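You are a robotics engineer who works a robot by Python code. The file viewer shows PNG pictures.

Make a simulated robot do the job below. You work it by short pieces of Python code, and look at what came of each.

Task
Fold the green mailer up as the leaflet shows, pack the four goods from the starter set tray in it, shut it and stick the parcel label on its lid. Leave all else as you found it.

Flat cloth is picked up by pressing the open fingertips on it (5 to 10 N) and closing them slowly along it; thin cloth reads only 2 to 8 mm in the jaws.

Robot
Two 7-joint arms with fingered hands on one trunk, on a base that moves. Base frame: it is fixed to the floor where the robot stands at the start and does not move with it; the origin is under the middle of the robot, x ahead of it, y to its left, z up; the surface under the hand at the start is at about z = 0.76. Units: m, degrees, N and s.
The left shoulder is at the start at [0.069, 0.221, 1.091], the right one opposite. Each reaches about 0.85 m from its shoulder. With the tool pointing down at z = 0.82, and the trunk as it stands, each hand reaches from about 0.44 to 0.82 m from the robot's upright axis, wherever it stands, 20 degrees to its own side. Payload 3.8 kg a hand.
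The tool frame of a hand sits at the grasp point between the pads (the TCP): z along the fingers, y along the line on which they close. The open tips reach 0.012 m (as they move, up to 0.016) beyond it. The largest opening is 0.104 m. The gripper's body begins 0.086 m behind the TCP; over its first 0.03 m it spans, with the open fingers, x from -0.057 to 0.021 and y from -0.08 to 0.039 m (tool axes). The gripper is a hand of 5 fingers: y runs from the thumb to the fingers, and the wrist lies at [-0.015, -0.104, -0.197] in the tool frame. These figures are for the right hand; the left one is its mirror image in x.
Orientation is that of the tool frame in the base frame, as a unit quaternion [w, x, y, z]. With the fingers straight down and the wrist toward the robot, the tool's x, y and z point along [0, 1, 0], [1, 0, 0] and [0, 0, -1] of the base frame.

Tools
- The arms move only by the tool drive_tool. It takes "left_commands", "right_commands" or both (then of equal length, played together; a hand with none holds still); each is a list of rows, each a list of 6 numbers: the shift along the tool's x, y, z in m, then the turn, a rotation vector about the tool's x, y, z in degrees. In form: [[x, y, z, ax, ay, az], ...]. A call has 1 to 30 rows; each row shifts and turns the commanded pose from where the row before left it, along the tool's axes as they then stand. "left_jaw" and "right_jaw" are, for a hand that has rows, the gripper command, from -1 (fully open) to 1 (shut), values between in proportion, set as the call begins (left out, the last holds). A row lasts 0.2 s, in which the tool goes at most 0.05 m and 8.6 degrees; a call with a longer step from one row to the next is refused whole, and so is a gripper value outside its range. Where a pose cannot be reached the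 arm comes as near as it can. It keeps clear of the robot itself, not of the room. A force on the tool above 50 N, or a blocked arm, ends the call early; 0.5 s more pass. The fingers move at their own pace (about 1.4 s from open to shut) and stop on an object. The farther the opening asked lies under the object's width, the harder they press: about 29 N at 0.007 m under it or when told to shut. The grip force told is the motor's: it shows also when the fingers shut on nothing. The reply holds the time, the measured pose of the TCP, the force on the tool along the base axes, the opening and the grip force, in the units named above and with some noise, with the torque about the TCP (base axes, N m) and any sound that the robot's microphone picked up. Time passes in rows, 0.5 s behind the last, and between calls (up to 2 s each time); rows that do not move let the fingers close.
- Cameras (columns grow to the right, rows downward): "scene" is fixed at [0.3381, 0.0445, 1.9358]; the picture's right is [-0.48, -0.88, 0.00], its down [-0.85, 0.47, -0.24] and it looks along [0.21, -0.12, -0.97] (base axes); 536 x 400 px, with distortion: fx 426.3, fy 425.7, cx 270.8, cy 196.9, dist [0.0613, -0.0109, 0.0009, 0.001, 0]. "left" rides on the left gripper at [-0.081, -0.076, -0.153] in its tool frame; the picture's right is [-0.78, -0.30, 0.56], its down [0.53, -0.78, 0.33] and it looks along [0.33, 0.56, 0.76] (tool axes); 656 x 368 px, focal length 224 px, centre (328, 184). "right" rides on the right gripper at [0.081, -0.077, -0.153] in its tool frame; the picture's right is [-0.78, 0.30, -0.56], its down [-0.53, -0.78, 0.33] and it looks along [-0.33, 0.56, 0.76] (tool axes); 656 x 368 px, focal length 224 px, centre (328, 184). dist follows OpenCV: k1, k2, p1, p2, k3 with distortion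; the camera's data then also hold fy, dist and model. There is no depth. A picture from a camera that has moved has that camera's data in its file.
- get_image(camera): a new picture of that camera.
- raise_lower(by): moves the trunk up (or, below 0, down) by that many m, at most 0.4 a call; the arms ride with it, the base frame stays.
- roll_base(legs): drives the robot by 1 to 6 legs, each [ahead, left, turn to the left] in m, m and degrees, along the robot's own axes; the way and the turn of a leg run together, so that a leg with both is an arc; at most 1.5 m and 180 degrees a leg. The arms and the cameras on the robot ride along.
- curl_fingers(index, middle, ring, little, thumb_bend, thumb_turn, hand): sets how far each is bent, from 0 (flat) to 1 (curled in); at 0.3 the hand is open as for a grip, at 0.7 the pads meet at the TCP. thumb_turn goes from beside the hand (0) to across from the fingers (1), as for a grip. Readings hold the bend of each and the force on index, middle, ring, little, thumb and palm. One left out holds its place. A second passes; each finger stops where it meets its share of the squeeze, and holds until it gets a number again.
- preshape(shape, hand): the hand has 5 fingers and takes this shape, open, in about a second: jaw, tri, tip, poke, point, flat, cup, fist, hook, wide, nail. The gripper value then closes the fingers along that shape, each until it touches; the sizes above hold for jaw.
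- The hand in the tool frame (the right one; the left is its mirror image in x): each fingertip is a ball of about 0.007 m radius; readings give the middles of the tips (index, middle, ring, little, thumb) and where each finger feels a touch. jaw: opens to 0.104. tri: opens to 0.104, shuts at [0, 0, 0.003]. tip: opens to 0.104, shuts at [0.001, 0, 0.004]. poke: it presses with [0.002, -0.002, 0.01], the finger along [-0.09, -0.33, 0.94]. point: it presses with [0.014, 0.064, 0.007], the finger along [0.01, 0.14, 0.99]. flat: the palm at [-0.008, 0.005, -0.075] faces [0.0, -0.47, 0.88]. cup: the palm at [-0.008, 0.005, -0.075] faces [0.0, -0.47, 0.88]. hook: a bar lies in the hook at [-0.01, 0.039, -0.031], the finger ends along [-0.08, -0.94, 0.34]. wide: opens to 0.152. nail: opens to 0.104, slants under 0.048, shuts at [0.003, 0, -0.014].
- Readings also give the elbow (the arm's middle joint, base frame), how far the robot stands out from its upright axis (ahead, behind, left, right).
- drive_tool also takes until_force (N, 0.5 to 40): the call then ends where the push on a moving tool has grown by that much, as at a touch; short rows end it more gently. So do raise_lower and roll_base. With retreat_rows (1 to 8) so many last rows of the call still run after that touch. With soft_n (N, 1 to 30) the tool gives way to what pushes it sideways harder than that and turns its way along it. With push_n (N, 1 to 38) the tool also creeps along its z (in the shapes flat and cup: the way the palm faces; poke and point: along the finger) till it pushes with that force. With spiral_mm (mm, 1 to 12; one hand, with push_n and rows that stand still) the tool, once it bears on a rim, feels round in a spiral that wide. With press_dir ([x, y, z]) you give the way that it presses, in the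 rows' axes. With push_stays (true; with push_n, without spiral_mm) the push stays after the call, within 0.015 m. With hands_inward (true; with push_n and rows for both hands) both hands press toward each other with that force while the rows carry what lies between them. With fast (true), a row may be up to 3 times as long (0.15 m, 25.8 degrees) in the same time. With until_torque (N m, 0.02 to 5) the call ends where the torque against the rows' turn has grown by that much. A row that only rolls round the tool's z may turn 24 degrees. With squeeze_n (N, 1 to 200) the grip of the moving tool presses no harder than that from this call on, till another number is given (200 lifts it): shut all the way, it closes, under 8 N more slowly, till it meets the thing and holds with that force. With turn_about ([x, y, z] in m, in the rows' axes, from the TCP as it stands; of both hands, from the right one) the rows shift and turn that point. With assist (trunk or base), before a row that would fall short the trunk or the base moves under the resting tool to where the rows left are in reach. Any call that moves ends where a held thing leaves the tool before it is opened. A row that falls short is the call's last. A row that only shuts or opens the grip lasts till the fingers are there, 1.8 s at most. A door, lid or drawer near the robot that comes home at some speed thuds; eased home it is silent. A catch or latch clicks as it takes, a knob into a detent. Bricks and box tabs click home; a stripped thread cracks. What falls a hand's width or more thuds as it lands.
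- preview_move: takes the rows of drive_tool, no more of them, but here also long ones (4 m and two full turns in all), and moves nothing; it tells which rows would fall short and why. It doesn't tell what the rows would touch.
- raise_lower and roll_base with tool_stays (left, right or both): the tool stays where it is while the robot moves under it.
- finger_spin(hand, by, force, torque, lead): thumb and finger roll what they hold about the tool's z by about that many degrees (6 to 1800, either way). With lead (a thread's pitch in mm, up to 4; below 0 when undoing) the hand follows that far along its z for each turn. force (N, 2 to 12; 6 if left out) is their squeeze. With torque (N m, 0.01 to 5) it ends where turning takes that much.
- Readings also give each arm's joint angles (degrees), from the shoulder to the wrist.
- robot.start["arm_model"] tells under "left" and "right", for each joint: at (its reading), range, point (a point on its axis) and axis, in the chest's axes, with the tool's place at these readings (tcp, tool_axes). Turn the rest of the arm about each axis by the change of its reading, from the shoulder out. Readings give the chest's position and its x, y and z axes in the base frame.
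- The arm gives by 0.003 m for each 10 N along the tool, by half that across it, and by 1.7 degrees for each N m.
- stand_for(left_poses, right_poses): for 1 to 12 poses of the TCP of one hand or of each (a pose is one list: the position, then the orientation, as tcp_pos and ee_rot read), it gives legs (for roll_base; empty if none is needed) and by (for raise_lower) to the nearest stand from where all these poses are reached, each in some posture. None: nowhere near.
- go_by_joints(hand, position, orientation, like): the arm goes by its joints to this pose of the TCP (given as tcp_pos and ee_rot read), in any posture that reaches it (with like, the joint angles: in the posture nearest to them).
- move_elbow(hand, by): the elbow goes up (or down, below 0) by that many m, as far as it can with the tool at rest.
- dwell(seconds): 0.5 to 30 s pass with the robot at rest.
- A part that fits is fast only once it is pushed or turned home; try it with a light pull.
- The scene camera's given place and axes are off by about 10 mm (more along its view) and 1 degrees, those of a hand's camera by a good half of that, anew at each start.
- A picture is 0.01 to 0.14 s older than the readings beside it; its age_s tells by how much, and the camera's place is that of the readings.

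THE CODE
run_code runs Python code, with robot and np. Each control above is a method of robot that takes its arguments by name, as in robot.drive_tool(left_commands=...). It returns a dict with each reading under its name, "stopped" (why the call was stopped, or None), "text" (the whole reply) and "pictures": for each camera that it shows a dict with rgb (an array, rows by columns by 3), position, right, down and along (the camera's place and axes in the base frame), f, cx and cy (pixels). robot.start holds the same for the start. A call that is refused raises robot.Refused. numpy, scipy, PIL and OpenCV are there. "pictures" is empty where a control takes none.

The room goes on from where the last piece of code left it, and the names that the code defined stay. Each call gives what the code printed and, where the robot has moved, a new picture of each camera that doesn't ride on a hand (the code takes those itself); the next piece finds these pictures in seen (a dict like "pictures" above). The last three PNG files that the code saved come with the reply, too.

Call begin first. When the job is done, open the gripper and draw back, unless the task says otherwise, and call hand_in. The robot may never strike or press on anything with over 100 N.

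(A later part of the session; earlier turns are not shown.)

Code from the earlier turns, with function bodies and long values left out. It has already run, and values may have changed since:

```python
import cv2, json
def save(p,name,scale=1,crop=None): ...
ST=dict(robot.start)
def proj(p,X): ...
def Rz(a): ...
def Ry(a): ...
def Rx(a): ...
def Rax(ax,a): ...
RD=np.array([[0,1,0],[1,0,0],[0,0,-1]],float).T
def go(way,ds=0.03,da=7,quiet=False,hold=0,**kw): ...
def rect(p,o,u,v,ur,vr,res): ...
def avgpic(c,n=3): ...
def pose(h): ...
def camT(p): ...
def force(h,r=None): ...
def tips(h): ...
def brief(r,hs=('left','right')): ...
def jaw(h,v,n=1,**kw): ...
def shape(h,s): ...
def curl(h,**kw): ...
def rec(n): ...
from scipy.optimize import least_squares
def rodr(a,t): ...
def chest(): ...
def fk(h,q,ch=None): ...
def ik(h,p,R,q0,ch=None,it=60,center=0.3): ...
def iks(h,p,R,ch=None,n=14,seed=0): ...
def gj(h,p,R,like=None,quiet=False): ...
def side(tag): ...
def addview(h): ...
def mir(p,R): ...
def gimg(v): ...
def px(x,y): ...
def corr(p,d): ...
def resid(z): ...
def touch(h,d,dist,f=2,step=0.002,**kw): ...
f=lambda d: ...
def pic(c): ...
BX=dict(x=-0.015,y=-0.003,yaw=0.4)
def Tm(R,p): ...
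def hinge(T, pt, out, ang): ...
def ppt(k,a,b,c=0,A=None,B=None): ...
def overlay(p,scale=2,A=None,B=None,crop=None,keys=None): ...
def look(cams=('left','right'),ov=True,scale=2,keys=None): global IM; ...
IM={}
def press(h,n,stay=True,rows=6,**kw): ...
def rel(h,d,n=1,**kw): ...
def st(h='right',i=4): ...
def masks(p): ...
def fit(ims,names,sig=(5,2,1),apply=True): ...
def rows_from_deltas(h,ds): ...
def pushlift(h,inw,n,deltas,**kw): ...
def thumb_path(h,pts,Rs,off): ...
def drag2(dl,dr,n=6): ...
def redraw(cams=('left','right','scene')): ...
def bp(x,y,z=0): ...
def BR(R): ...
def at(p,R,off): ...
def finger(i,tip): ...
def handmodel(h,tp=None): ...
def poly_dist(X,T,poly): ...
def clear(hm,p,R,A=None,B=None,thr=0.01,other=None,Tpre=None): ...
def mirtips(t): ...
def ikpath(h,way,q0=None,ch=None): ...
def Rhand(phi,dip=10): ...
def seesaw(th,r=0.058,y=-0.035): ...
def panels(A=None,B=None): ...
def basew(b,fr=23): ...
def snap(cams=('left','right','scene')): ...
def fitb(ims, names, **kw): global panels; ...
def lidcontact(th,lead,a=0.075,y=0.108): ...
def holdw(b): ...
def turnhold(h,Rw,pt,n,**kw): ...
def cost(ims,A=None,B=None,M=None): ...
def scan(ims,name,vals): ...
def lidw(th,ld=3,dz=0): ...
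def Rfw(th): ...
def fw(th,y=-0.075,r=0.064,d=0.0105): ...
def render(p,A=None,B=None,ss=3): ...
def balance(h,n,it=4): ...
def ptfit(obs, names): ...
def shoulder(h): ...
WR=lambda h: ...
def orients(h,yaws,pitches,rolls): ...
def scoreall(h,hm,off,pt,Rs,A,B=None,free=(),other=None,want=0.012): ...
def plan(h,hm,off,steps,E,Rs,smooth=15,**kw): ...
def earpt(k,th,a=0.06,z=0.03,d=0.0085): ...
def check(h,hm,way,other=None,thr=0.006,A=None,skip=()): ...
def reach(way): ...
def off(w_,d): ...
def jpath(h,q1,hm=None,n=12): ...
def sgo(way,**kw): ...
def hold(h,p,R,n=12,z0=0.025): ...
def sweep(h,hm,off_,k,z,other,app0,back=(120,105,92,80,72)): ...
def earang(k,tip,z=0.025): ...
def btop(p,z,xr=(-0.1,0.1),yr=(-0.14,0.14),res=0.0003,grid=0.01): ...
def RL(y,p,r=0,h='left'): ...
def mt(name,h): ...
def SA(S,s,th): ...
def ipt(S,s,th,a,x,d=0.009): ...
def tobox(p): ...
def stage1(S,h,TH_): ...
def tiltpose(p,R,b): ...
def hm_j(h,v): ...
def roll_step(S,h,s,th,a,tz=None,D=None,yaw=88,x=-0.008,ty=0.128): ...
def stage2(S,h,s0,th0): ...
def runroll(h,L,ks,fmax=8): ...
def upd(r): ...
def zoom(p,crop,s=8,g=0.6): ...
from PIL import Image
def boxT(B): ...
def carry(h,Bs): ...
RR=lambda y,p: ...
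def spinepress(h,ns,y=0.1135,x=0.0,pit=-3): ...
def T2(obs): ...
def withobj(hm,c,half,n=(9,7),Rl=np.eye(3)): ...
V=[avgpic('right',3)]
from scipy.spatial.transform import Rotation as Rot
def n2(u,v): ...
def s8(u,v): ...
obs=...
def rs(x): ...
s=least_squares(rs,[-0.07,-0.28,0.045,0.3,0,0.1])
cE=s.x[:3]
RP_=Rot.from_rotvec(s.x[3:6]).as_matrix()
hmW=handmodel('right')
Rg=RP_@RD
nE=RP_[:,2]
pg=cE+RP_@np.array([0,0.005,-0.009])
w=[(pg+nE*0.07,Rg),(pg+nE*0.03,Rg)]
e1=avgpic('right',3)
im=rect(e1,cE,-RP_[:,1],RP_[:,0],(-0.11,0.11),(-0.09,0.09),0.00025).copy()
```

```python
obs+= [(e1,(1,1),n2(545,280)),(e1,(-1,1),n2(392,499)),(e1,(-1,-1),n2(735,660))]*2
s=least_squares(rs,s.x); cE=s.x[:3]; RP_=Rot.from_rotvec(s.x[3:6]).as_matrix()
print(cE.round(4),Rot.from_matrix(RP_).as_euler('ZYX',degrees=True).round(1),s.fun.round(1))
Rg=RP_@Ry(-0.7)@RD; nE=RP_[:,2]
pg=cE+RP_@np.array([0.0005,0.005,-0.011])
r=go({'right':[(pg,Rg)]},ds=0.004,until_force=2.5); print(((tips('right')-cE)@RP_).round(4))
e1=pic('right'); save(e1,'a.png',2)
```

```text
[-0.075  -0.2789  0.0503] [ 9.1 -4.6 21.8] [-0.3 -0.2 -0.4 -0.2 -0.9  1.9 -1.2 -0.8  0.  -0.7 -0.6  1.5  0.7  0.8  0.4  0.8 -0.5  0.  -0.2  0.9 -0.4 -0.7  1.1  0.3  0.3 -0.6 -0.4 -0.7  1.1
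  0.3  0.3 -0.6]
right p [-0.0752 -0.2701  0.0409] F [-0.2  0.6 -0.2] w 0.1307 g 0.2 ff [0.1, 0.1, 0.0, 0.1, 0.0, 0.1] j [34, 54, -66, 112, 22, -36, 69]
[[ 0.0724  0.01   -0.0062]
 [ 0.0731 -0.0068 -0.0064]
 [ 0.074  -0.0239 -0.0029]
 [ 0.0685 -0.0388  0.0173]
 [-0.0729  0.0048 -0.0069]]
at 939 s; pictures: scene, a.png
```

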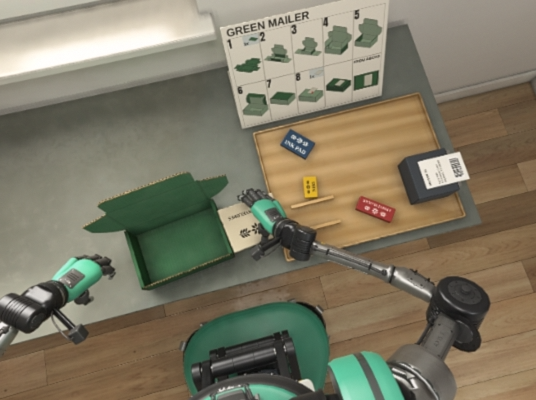

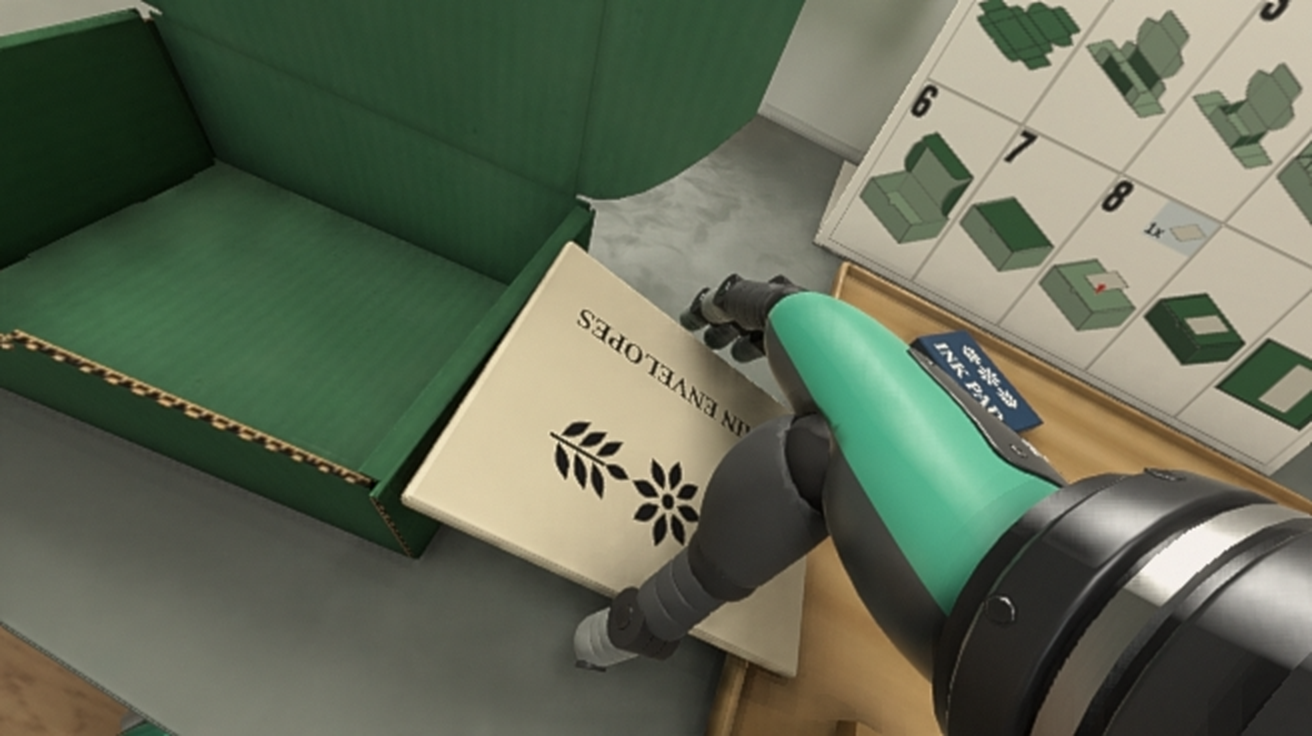

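```python
r=jaw('right',1.0,n=6,squeeze_n=12); brief(r,['right']); print(ST['right_fingertips'],ST['right_touch'])
r=rel('right',nE*0.015,5); brief(r,['right']); print(ST['right_fingertips'],ST['right_touch'])
e1=pic('right'); save(e1,'a.png',2)
```

```text
right p [-0.0753 -0.2686  0.0418] F [ 0.3 -0.7  2.5] w 0.1156 g 12.3 ff [7.8, 3.8, 2.0, 0.1, 13.3, 0.1] j [34, 54, -66, 112, 22, -36, 69]
[[0.0061, 0.0635, -0.0005], [-0.0103, 0.0602, 0.003], [-0.0282, 0.0621, -0.0025], [-0.043, 0.0554, -0.018], [0.0009, -0.0652, -0.0019]] [[0.0068, 0.0575, -0.0108], [-0.0115, 0.057, -0.0032], [-0.0282, 0.0568, -0.0049], None, [0.0008, -0.0596, -0.0135]]
right p [-0.0776 -0.275   0.0557] F [-0.1  0.2 -0.2] w 0.1152 g 11.7 ff [5.4, 5.1, 1.5, 0.4, 11.8, 0.0] j [34, 56, -65, 114, 24, -37, 68]
[[0.0062, 0.0625, 0.0011], [-0.0102, 0.0601, 0.0043], [-0.0283, 0.0603, -0.0006], [-0.0439, 0.0558, -0.0188], [0.0007, -0.0648, -0.0027]] [[0.0061, 0.0559, -0.0018], [-0.011, 0.0551, 0.0029], [-0.0274, 0.0551, -0.005], None, [-0.0003, -0.0604, -0.0102]]
at 942 s; pictures: scene, a.png
```

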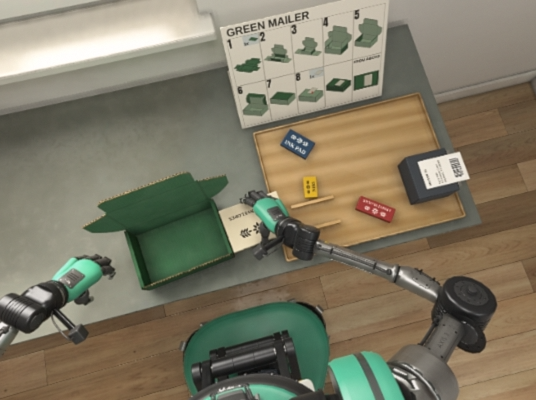

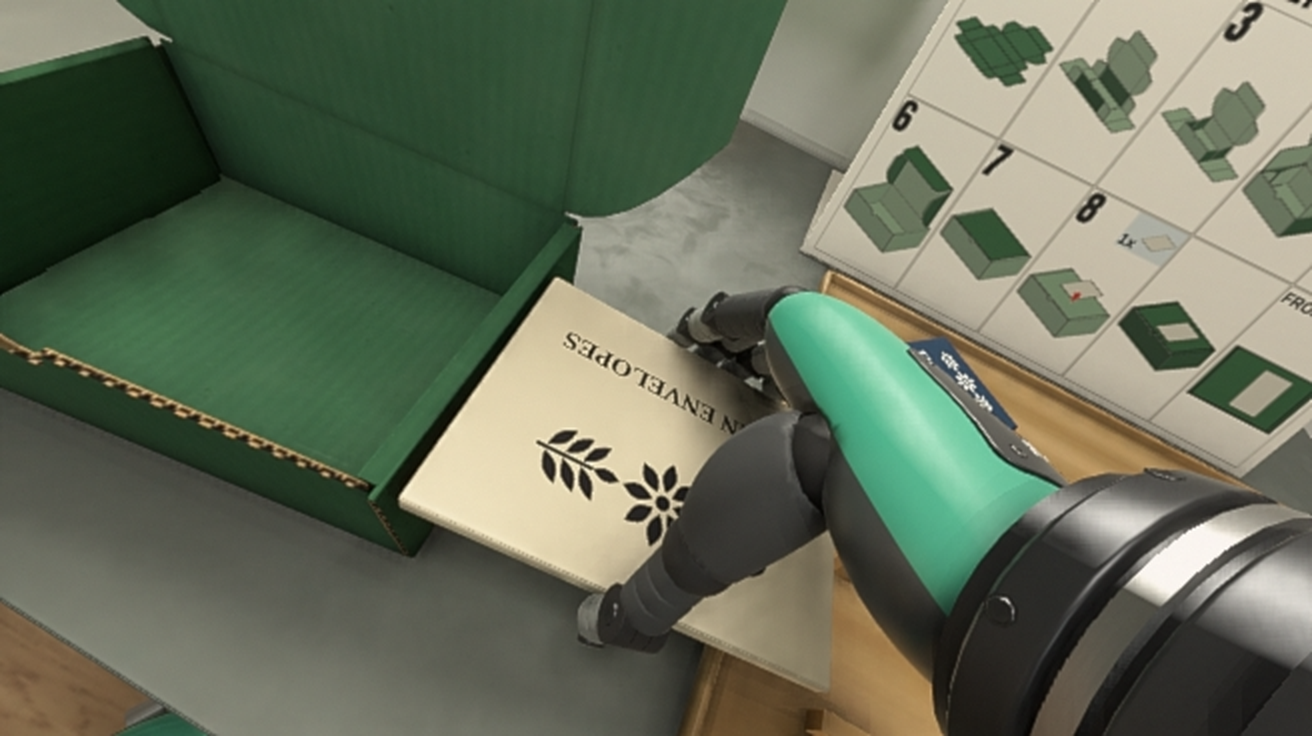

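```python
def packfit(obs,x0):
    def rs(x):
        R=Rot.from_rotvec(x[3:6]).as_matrix()
        return np.concatenate([proj(p,(x[:3]+R@np.array([a*0.0568,b*0.0808,0]))[None])[0]-uv for p,(a,b),uv in obs])
    s=least_squares(rs,x0); R=Rot.from_rotvec(s.x[3:6]).as_matrix()
    print(s.x[:3].round(4),Rot.from_matrix(R).as_euler('ZYX',degrees=True).round(1),s.fun.round(1)); return s.x[:3],R,s.x
c2,R2,x2=packfit([(e1,(1,1),n2(557,277)),(e1,(-1,1),n2(400,495)),(e1,(-1,-1),n2(828,689))],np.r_[cE+nE*0.01,0.15,0,0.15])
p,R=pose('right'); print('in tool',(R.T@(c2-p)).round(4),Rot.from_matrix((R@RD.T).T@R2).as_euler('ZYX',degrees=True).round(1))
for a in(-1,1):
    for b in(-1,1): X=c2+R2@np.array([a*.057,b*.081,0]); print(a,b,tobox(X).round(4))
r=upd(robot.dwell(seconds=1.5)); print(ST['right_finger forces'],ST['right_touch'])
e2=pic('right'); sc=avgpic('scene',2)
Image.fromarray(np.hstack([zoom(a,(180,120,430,360),3,1) for a in (e1,e2)])).save('a.png'); save(sc,'b.png',8,(200,175,310,270))
```

```text
[-0.0766 -0.2841  0.0604] [ 8.4  1.  10. ] [ 0.  0. -0.  0.  0.  0.]
in tool [-0.0067  0.0001 -0.0077] [ -2.5   5.7 -11.8]
-1 -1 [-0.0692 -0.2877  0.0474]
-1 1 [-0.0719 -0.1282  0.0755]
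1 -1 [ 0.0448 -0.2854  0.0454]
1 1 [ 0.0421 -0.1259  0.0734]
[5.0, 4.3, 3.9, 0.0, 13.1, 0.0] [[0.0064, 0.0558, -0.0017], [-0.0102, 0.0541, 0.0029], [-0.0268, 0.0534, -0.0036], None, [0.0009, -0.0608, -0.0132]]
at 944 s; pictures: scene, a.png, b.png
```

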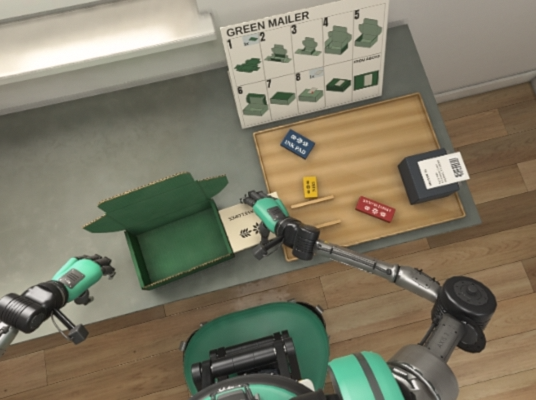

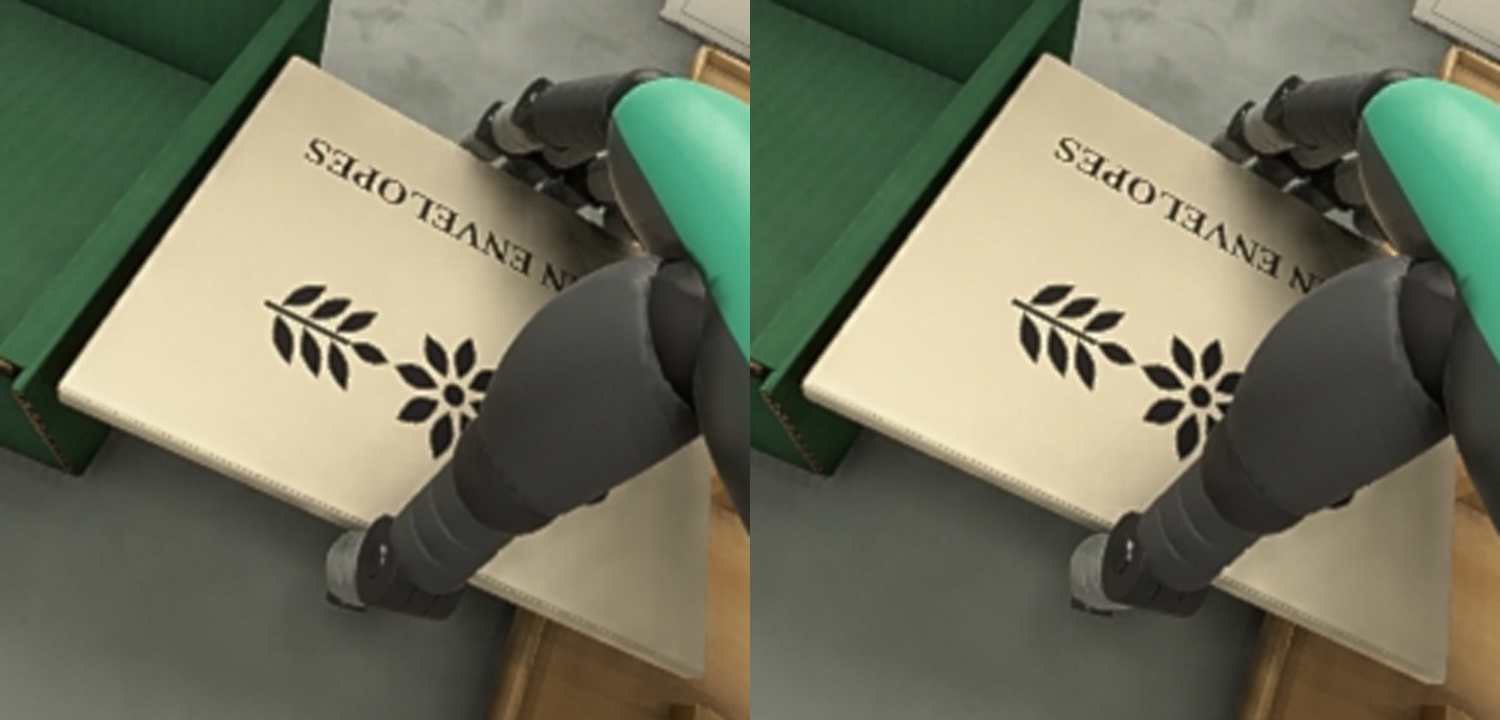

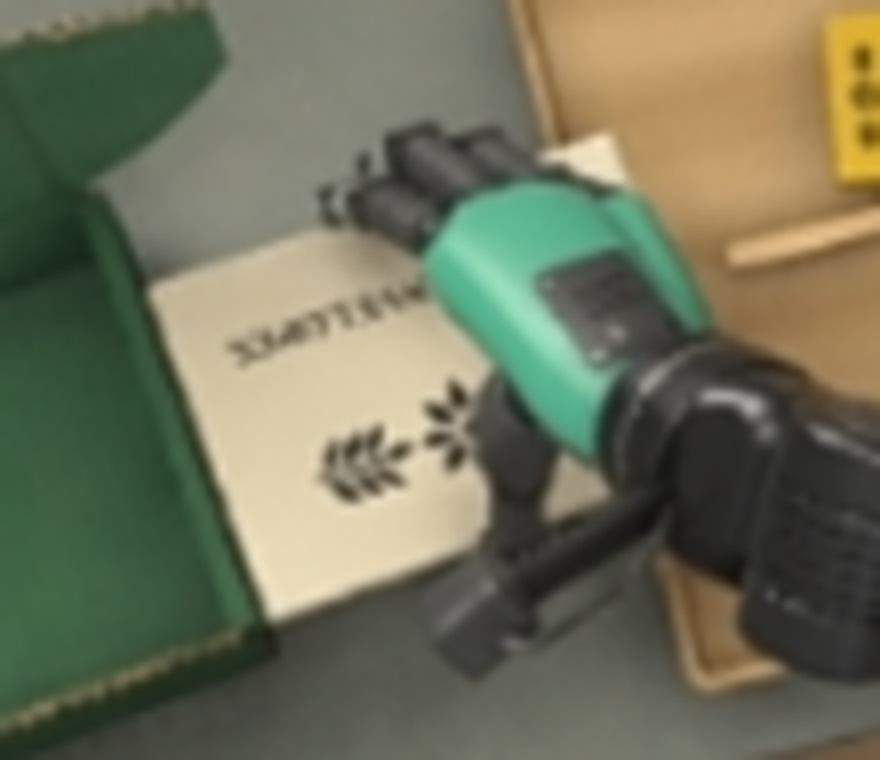

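```python
p,R=pose('right'); cin=R.T@(c2-p); Rin=R.T@R2
hmE=withobj(handmodel('right'),cin,(0.057,0.081,0.002),n=(7,9),Rl=Rin)
Rb=BR(Rz(1.5)@Rx(11.5)@Ry(-2)@RD); print(Rot.from_matrix(Rb@Rin).as_euler('ZYX',degrees=True).round(1))
for dx in (0.002,0.005):
    out=[]
    for z in (0.014,0.04,0.06,0.08,0.11):
        c=clear(hmE,bp(dx,0.006,z),Rb,thr=0.02); out.append((min([a[0] for a in c if a[1]=='front']+[20]),min([a[0] for a in c if a[1] in('back','lid')]+[20]),[a for a in c if a[1] in('iL','iR','base')][:2]))
    print(dx,out)
w=[(p+[-0.005,-0.004,0.025],R),(bp(-0.018,-0.205,0.115),Rb),(bp(-0.018,0.006,0.11),Rb),(bp(0.001,0.006,0.10),Rb)]
print(check('right',hmE,w),reach({'right':w}))
r=go({'right':w[:2]},ds=0.007,da=2,hold=1); print(ST['right_touch'])
e2=pic('right'); save(e2,'a.png',2)
```

```text
[ 7.   4.1 -0.2]
0.002 [(1, 7, [(0, 'base', 'middletip'), (0, 'base', 'ringtip')]), (1, 8, []), (0, 9, []), (2, 10, []), (20, 12, [])]
0.005 [(4, 4, [(0, 'base', 'middletip'), (0, 'base', 'ringtip')]), (4, 5, []), (3, 6, []), (4, 7, []), (20, 9, [])]
True True
right p [-0.0808 -0.2814  0.1149] F [-0.1  0.3 -0.7] w 0.1161 g 12.2 ff [4.5, 4.3, 3.6, 0.0, 12.3, 0.1] j [44, 57, -65, 123, 30, -57, 65]
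[[0.0057, 0.055, -0.0018], [-0.011, 0.0541, 0.0036], [-0.027, 0.0535, -0.0029], None, [0.0007, -0.0609, -0.01]]
at 946 s; pictures: scene, a.png
```

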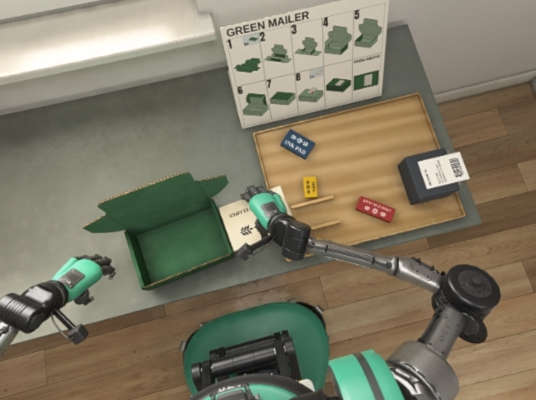

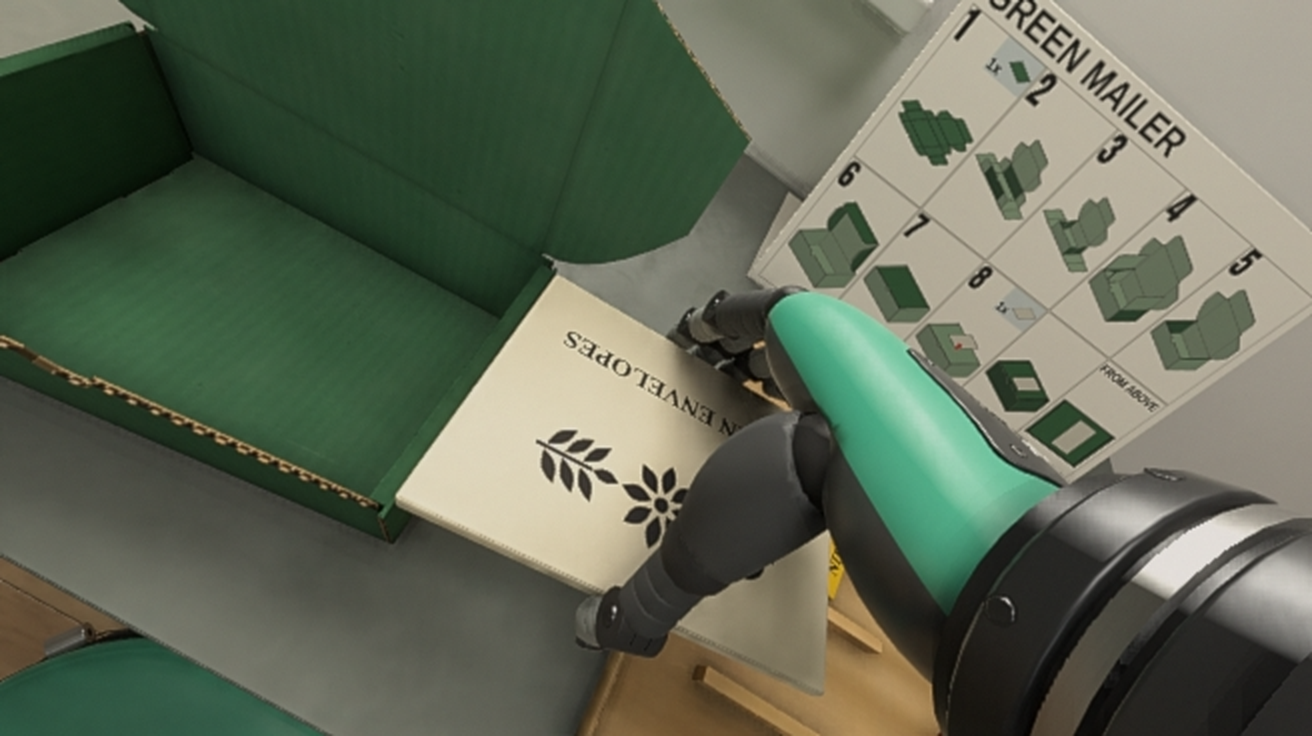

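```python
r=go({'right':[w[2],(bp(0.002,0.006,0.10),Rb)]},ds=0.012,da=2,hold=2); print(ST['right_touch'],tobox(pose('right')[0]))
snap(('left','right')); fit([IM['left'],IM['right']],['x','y','yaw','back','lid'],sig=(3,1),apply=False); redraw(('left','right'))
```

```text
right p [-0.0849 -0.0704  0.0988] F [-0.2  0.4 -0.2] w 0.1158 g 12.2 ff [4.0, 4.4, 3.2, 0.0, 11.6, 0.0] j [48, 17, -74, 104, 14, -75, 74]
[[0.0076, 0.0547, -0.002], [-0.0119, 0.0536, 0.0028], [-0.0269, 0.054, -0.004], None, [0.0012, -0.0613, -0.0102]] [0.0052 0.0062 0.0988]
{'x': -0.088, 'y': -0.0792, 'yaw': 7.3, 'back': 87.8, 'lid': -0.8}
at 951 s; pictures: scene, left.png, right.png
```

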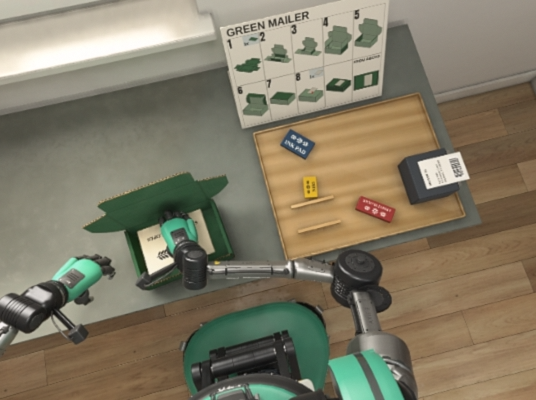

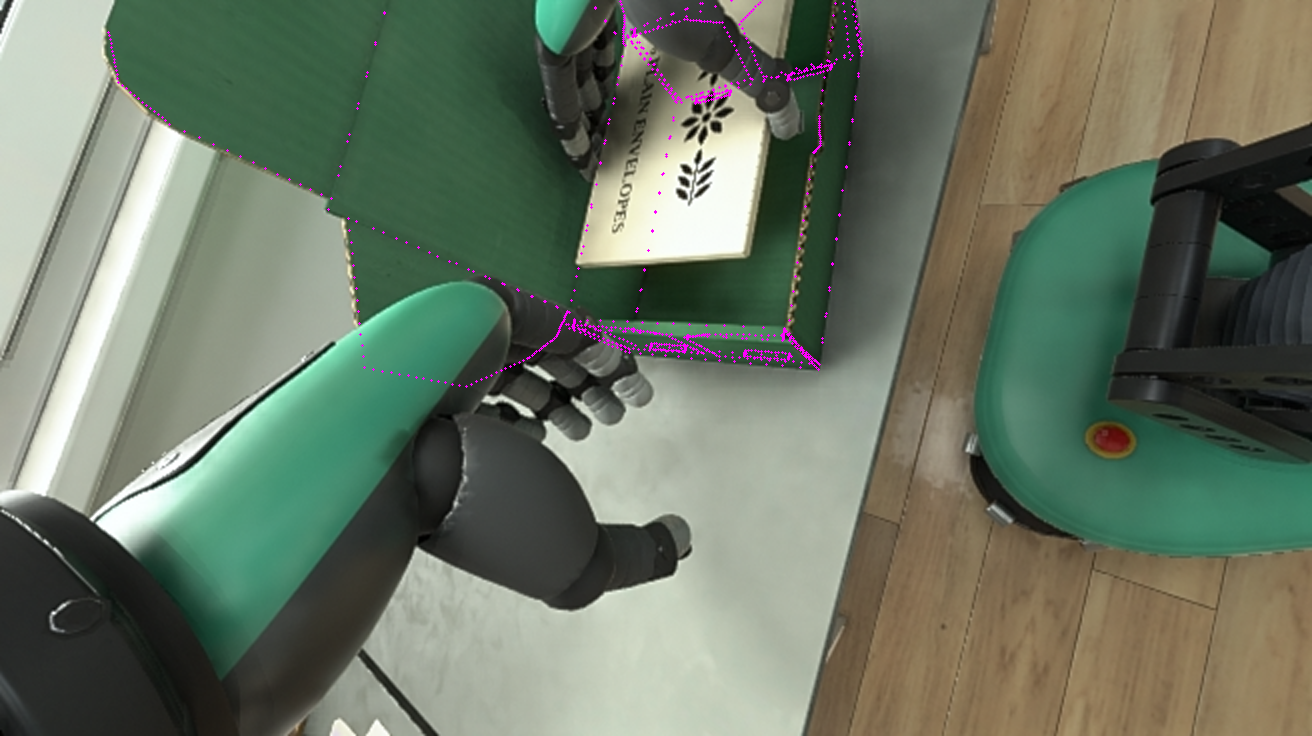

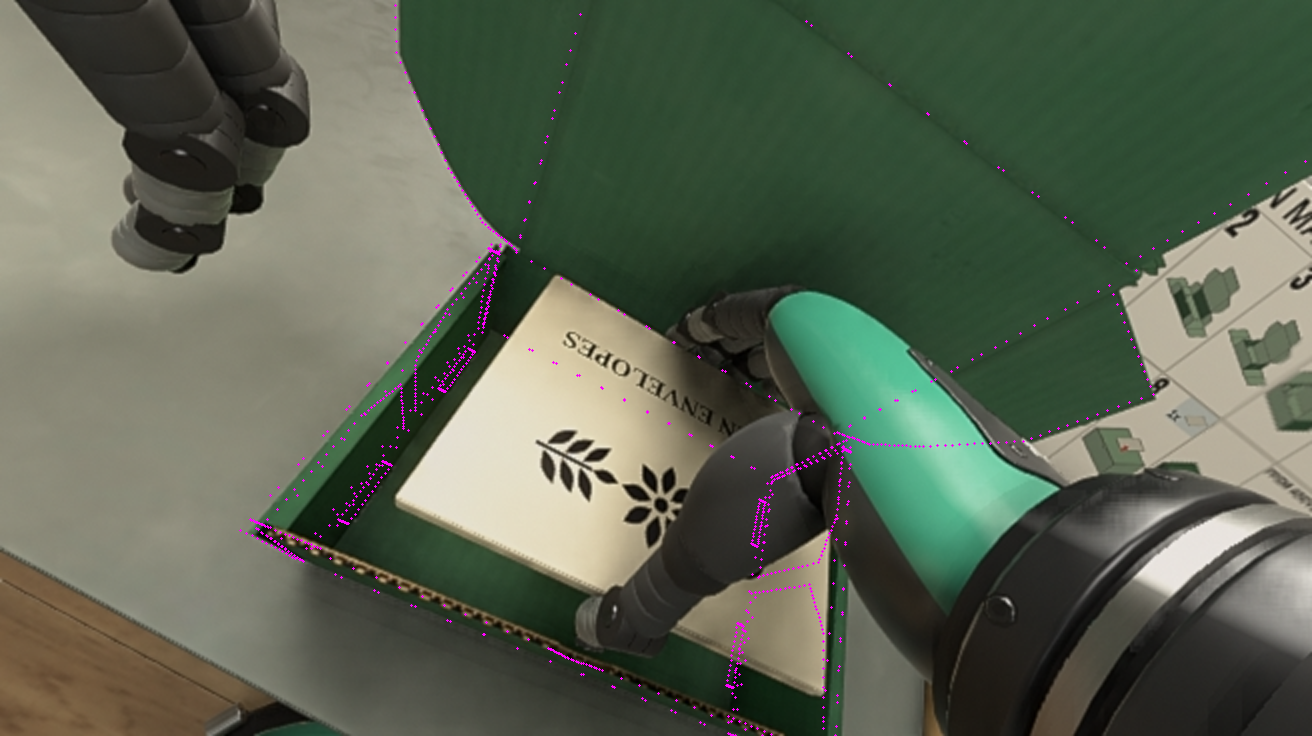

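```python
BX.update(x=-0.088,y=-0.0785,yaw=7.3)
p,R=pose('right')
r=go({'right':[(bp(0.005,0.005,0.03),R)]},ds=0.005,until_force=3); st('right',1)
if not r['stopped']:
    r=touch('right',[0,0,-1],0.022,1.8,0.001); st('right',1)
print(tobox(tips('right')[1]),tobox(tips('right')[4]))
snap(('left','right')); redraw(('left','right'))
```

```text
right p [-0.0841 -0.0748  0.0317] F [ 0.1 -0.4 -0.6] w 0.1157 g 12.4 ff [4.9, 4.4, 2.8, 0.1, 12.0, 0.0] j [44, 17, -78, 95, 8, -66, 77]
right tip [-0.0244 -0.0766  0.0275] F [ 0.1 -0.4 -0.6] ff [4.9, 4.4, 2.8, 0.1, 12.0, 0.0] touch [[0.0055, 0.0544, -0.0003], [-0.0106, 0.0539, 0.0038], [-0.0272, 0.0545, -0.0036], None, [0.0011, -0.0604, -0.0112]] 
right tip [-0.0241 -0.0764  0.011 ] F [-0.5 -0.6  0.6] ff [4.9, 6.1, 2.8, 0.0, 12.1, 0.0] touch [[0.0065, 0.0542, -0.0006], [-0.0119, 0.0558, 0.0054], [-0.0272, 0.0543, -0.0038], None, [0.0012, -0.0606, -0.0106]] stopped in row 17 (right hand): the force on the tool changed by as much as was asked; the commanded pose now lies on the row's line, as far along as the tool got
[ 0.0636 -0.006   0.011 ] [-0.0624  0.0029  0.0163]
at 958 s; pictures: scene, left.png, right.png
```

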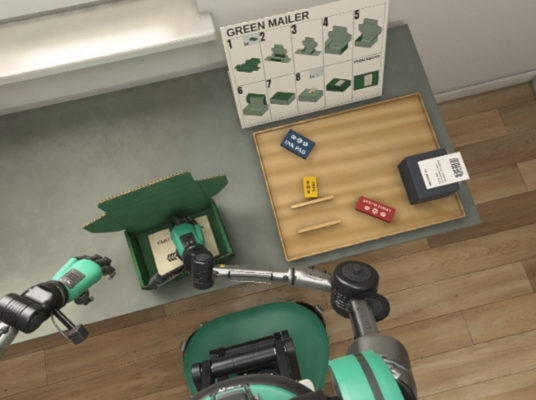

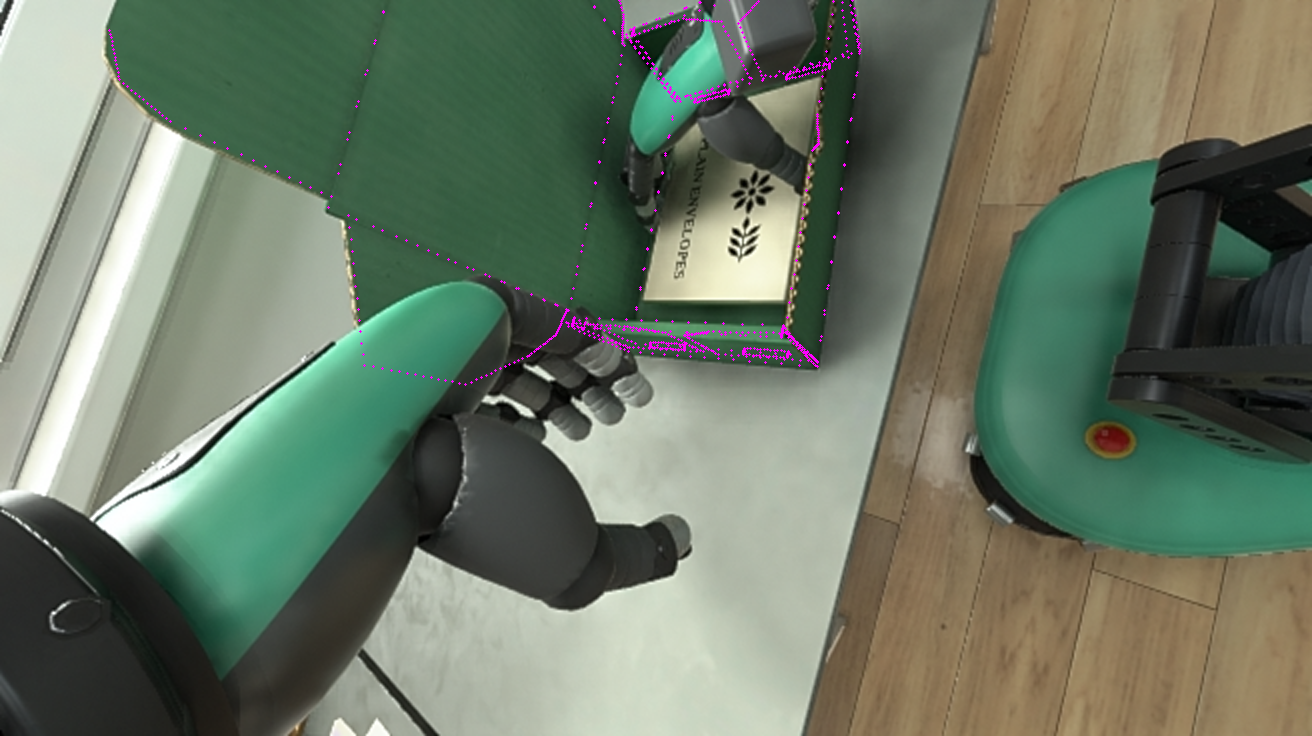

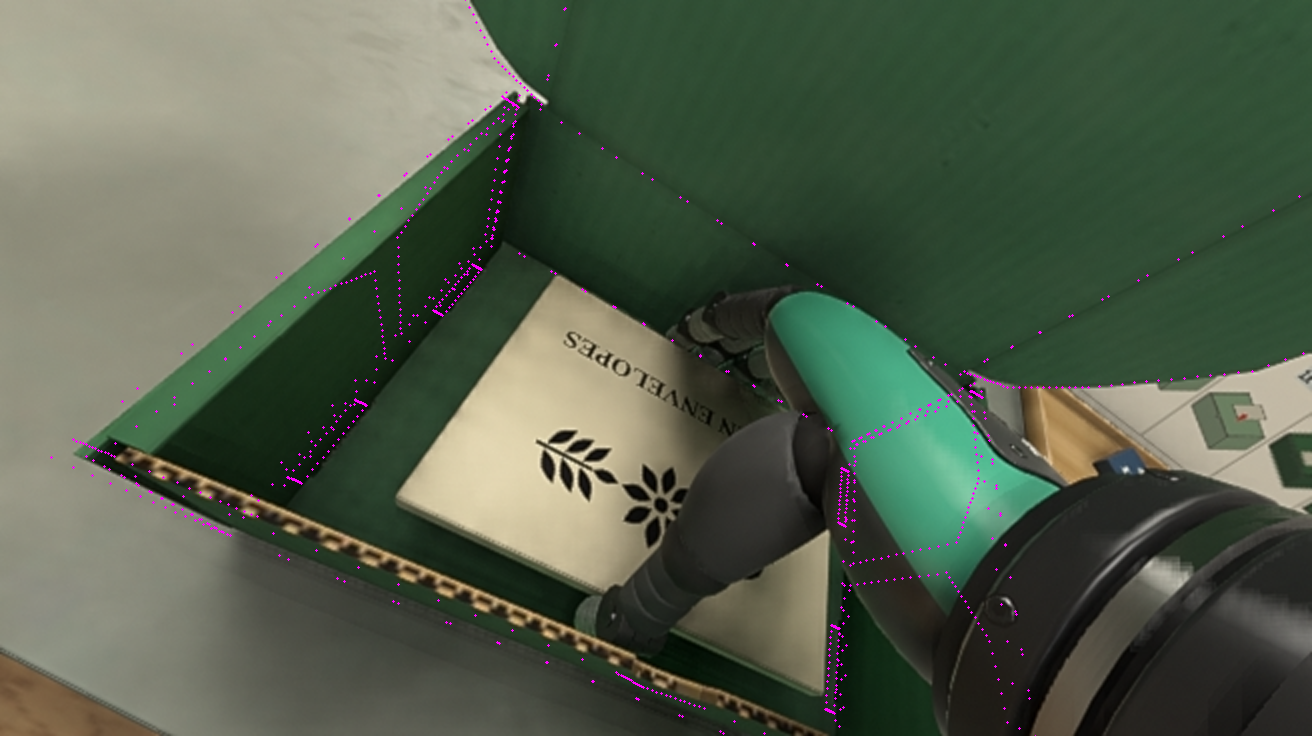

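```python
r=jaw('right',-0.6,n=4); brief(r,['right'])
r=upd(robot.dwell(seconds=0.5)); print(ST['right_finger forces'])
e2=pic('right'); save(e2,'a.png',2)
```

```text
right p [-0.0837 -0.0734  0.0149] F [ 0.2 -0.4 -2. ] w 0.1225 g 0.0 ff [0.3, 6.2, 0.1, 0.0, 6.5, 0.1] j [43, 16, -78, 93, 8, -63, 77]
[0.4, 8.1, 0.0, 0.0, 8.4, 0.0]
at 960 s; pictures: scene, a.png
```

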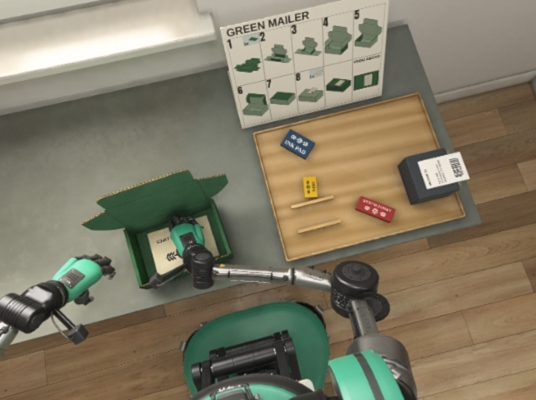

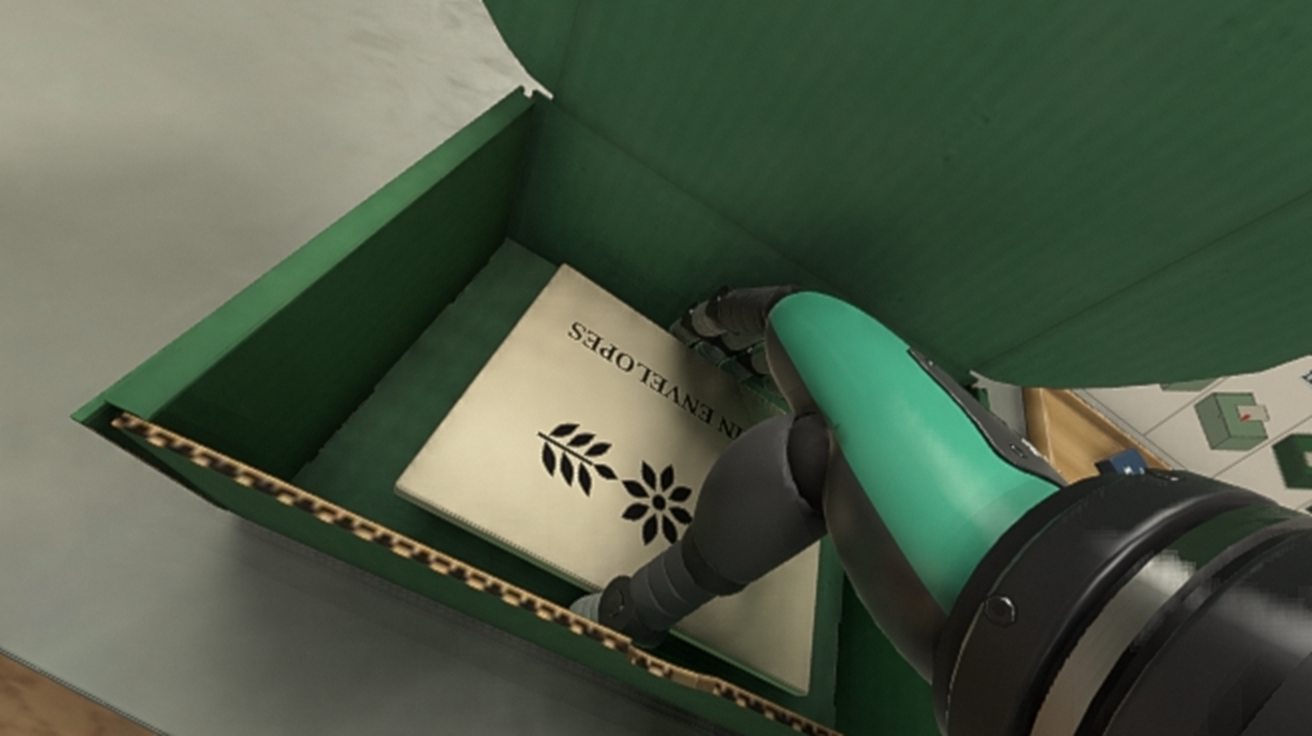

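```python
print(ST['right_touch'],ST['right_fingertips'],ST['right_bend'])
p,R=pose('right')
for t in ST['right_touch']:
    if t: print(tobox(p+R@np.array(t)).round(4))
print([tobox(t).round(4) for t in tips('right')])
e3=avgpic('left',3); save(e3,'a.png',5,(290,0,450,190))
c2,R2,x2=packfit([(e2,(1,1),n2(564,263)),(e2,(-1,1),n2(396,485)),(e2,(-1,-1),n2(808,690))],np.r_[bp(0,0,0.02),0,0,0.12])
for a in(-1,1):
    for b in(-1,1): X=c2+R2@np.array([a*.057,b*.081,0]); print(a,b,tobox(X).round(4))
```

```text
[[0.0071, 0.0571, -0.0034], [-0.0107, 0.0743, -0.0135], None, None, [0.0073, -0.0725, -0.0043]] [[0.0059, 0.064, -0.0011], [-0.0108, 0.0605, 0.003], [-0.0272, 0.0615, -0.0012], [-0.044, 0.0586, -0.0198], [0.004, -0.069, -0.0038]] [0.29, 0.29, 0.28, 0.29, 0.02, 1.0]
[0.0619 0.0114 0.0215]
[ 0.0791 -0.0078  0.0283]
[-0.0677  0.01    0.0187]
[array([0.0689, 0.0108, 0.0192]), array([ 0.0658, -0.0048,  0.0117]), array([ 0.0669, -0.0217,  0.0125]), array([ 0.0639, -0.0419,  0.0273]), array([-0.0641,  0.0069,  0.0177])]
[-0.0849 -0.0808  0.0227] [ 5.1 -0.6  1. ] [-0.1 -0.1  0.1 -0.  -0.   0.1]
-1 -1 [-0.0572 -0.0814  0.0206]
-1 1 [-0.0512  0.0804  0.0235]
1 -1 [ 0.0567 -0.0857  0.0219]
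1 1 [0.0627 0.0762 0.0247]
at 960 s; pictures: a.png
```

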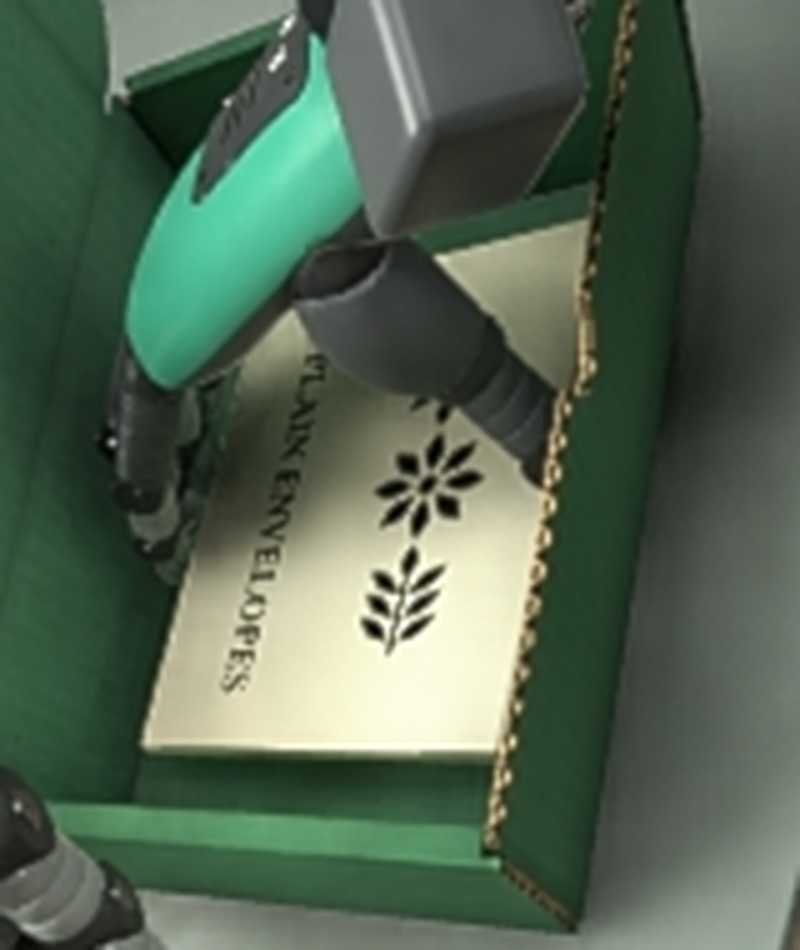

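```python
r=jaw('right',-0.48,n=3); brief(r,['right']); print(ST['right_touch'])
p,R=pose('right'); th=tips('right')[4]
M=Rax(Rz(BX['yaw'])@np.array([0,1,0]),-12)
p2=th+M@(p-th)+BR(np.eye(3))@np.array([0.0035,0,-0.004])
r=go({'right':[(p2,M@R)]},ds=0.003,da=1.5,until_force=3); print(ST['right_touch'],[tobox(t).round(4) for t in tips('right')])
r=jaw('right',-0.6,n=4); brief(r,['right']); print(ST['right_touch'])
e2=pic('right'); save(e2,'a.png',2); e3=pic('left'); save(e3,'b.png',5,(290,0,450,190))
```

```text
right p [-0.0835 -0.0735  0.0153] F [-0.2 -0.3  0.1] w 0.1161 g 11.5 ff [2.7, 3.4, 1.6, 0.1, 7.5, 0.1] j [43, 16, -78, 93, 8, -63, 77]
[[0.0064, 0.0577, -0.0018], [-0.0113, 0.057, 0.0037], [-0.0278, 0.0557, -0.0036], None, [0.0034, -0.0598, -0.0085]]
right p [-0.0819 -0.0752  0.0243] F [0.  0.2 0.7] w 0.1124 g 6.8 ff [5.4, 5.9, 2.4, 0.1, 14.4, 0.0] j [39, 18, -80, 97, -10, -61, 84]
[[0.0054, 0.0579, -0.0008], [-0.0112, 0.0558, 0.004], [-0.0285, 0.0552, -0.0043], None, [0.0033, -0.0587, -0.0107]] [array([0.0673, 0.008 , 0.0403]), array([ 0.0677, -0.0076,  0.0323]), array([ 0.0665, -0.0239,  0.0331]), array([ 0.0564, -0.0424,  0.045 ]), array([-0.0572,  0.0061,  0.0109])]
right p [-0.0814 -0.0753  0.0244] F [ 0.2 -0.   0. ] w 0.1217 g 0.1 ff [0.0, 0.1, 0.0, 0.0, 0.5, 0.1] j [39, 18, -80, 97, -10, -61, 84]
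[None, None, None, None, [0.004, -0.0752, -0.0276]]
at 965 s; pictures: scene, a.png, b.png
```

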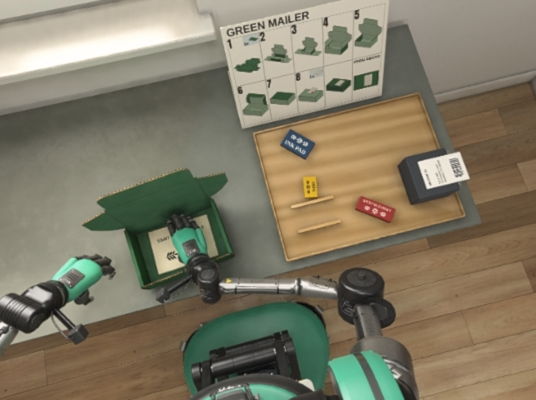

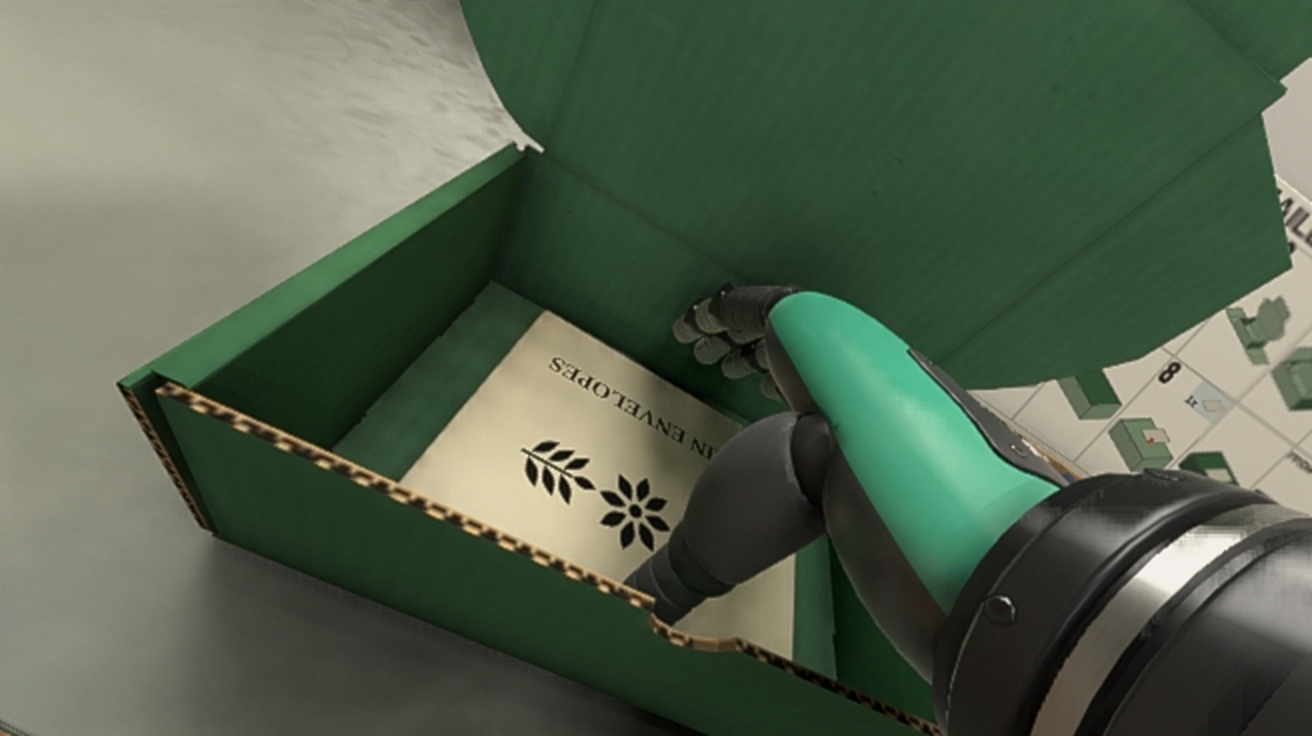

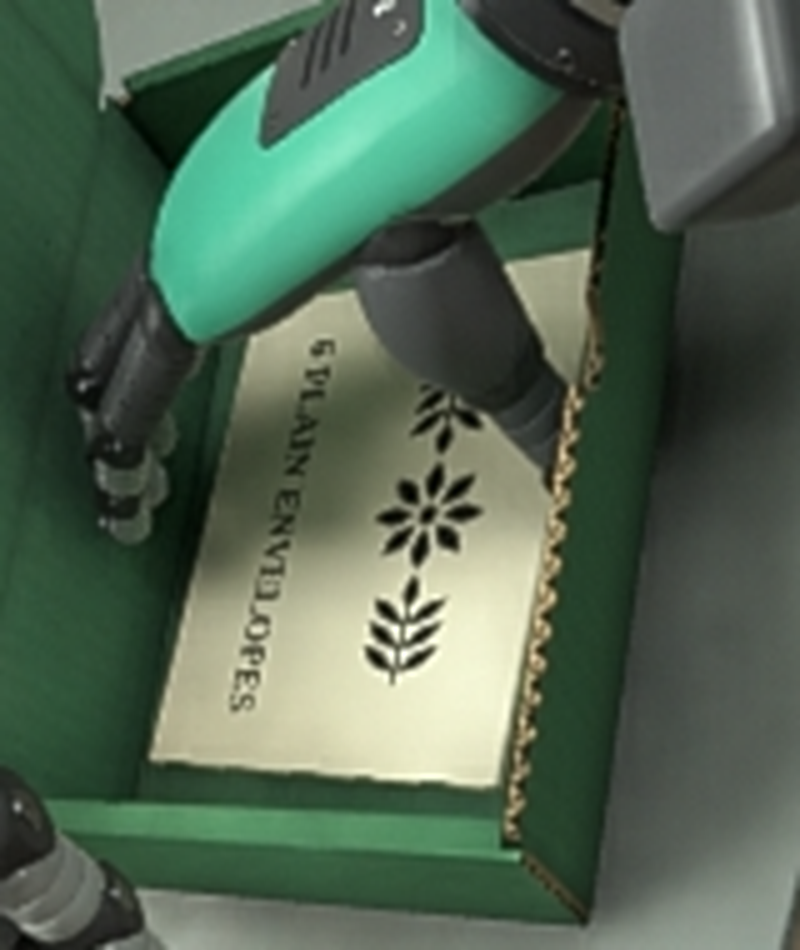

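```python
r=rel('right',BR(np.eye(3))@np.array([0.002,0,0.018]),5); st('right')
jaw('right',0.0,n=3,squeeze_n=200)
rel('right',BR(np.eye(3))@np.array([-0.01,0,0.09]),5)
sgo({'right':[(bp(-0.04,-0.10,0.15),BR(Rz(30)@Ry(10)@RD))]},quiet=True,hold=1)
shape('right','jaw')
snap(); fit([IM['left'],IM['right'],IM['scene']],['x','y','yaw','back','lid'],sig=(4,2,1)); redraw(('right','scene'))
```

```text
right tip [-0.1453 -0.0827  0.03  ] F [-0.2 -0.3 -0.3] ff [0.1, 0.0, 0.0, 0.0, 0.0, 0.0] touch None 
{'x': -0.0843, 'y': -0.0776, 'yaw': 7.0, 'back': 86.6, 'lid': -1.8}
at 973 s; pictures: scene, right.png, scene.png
```

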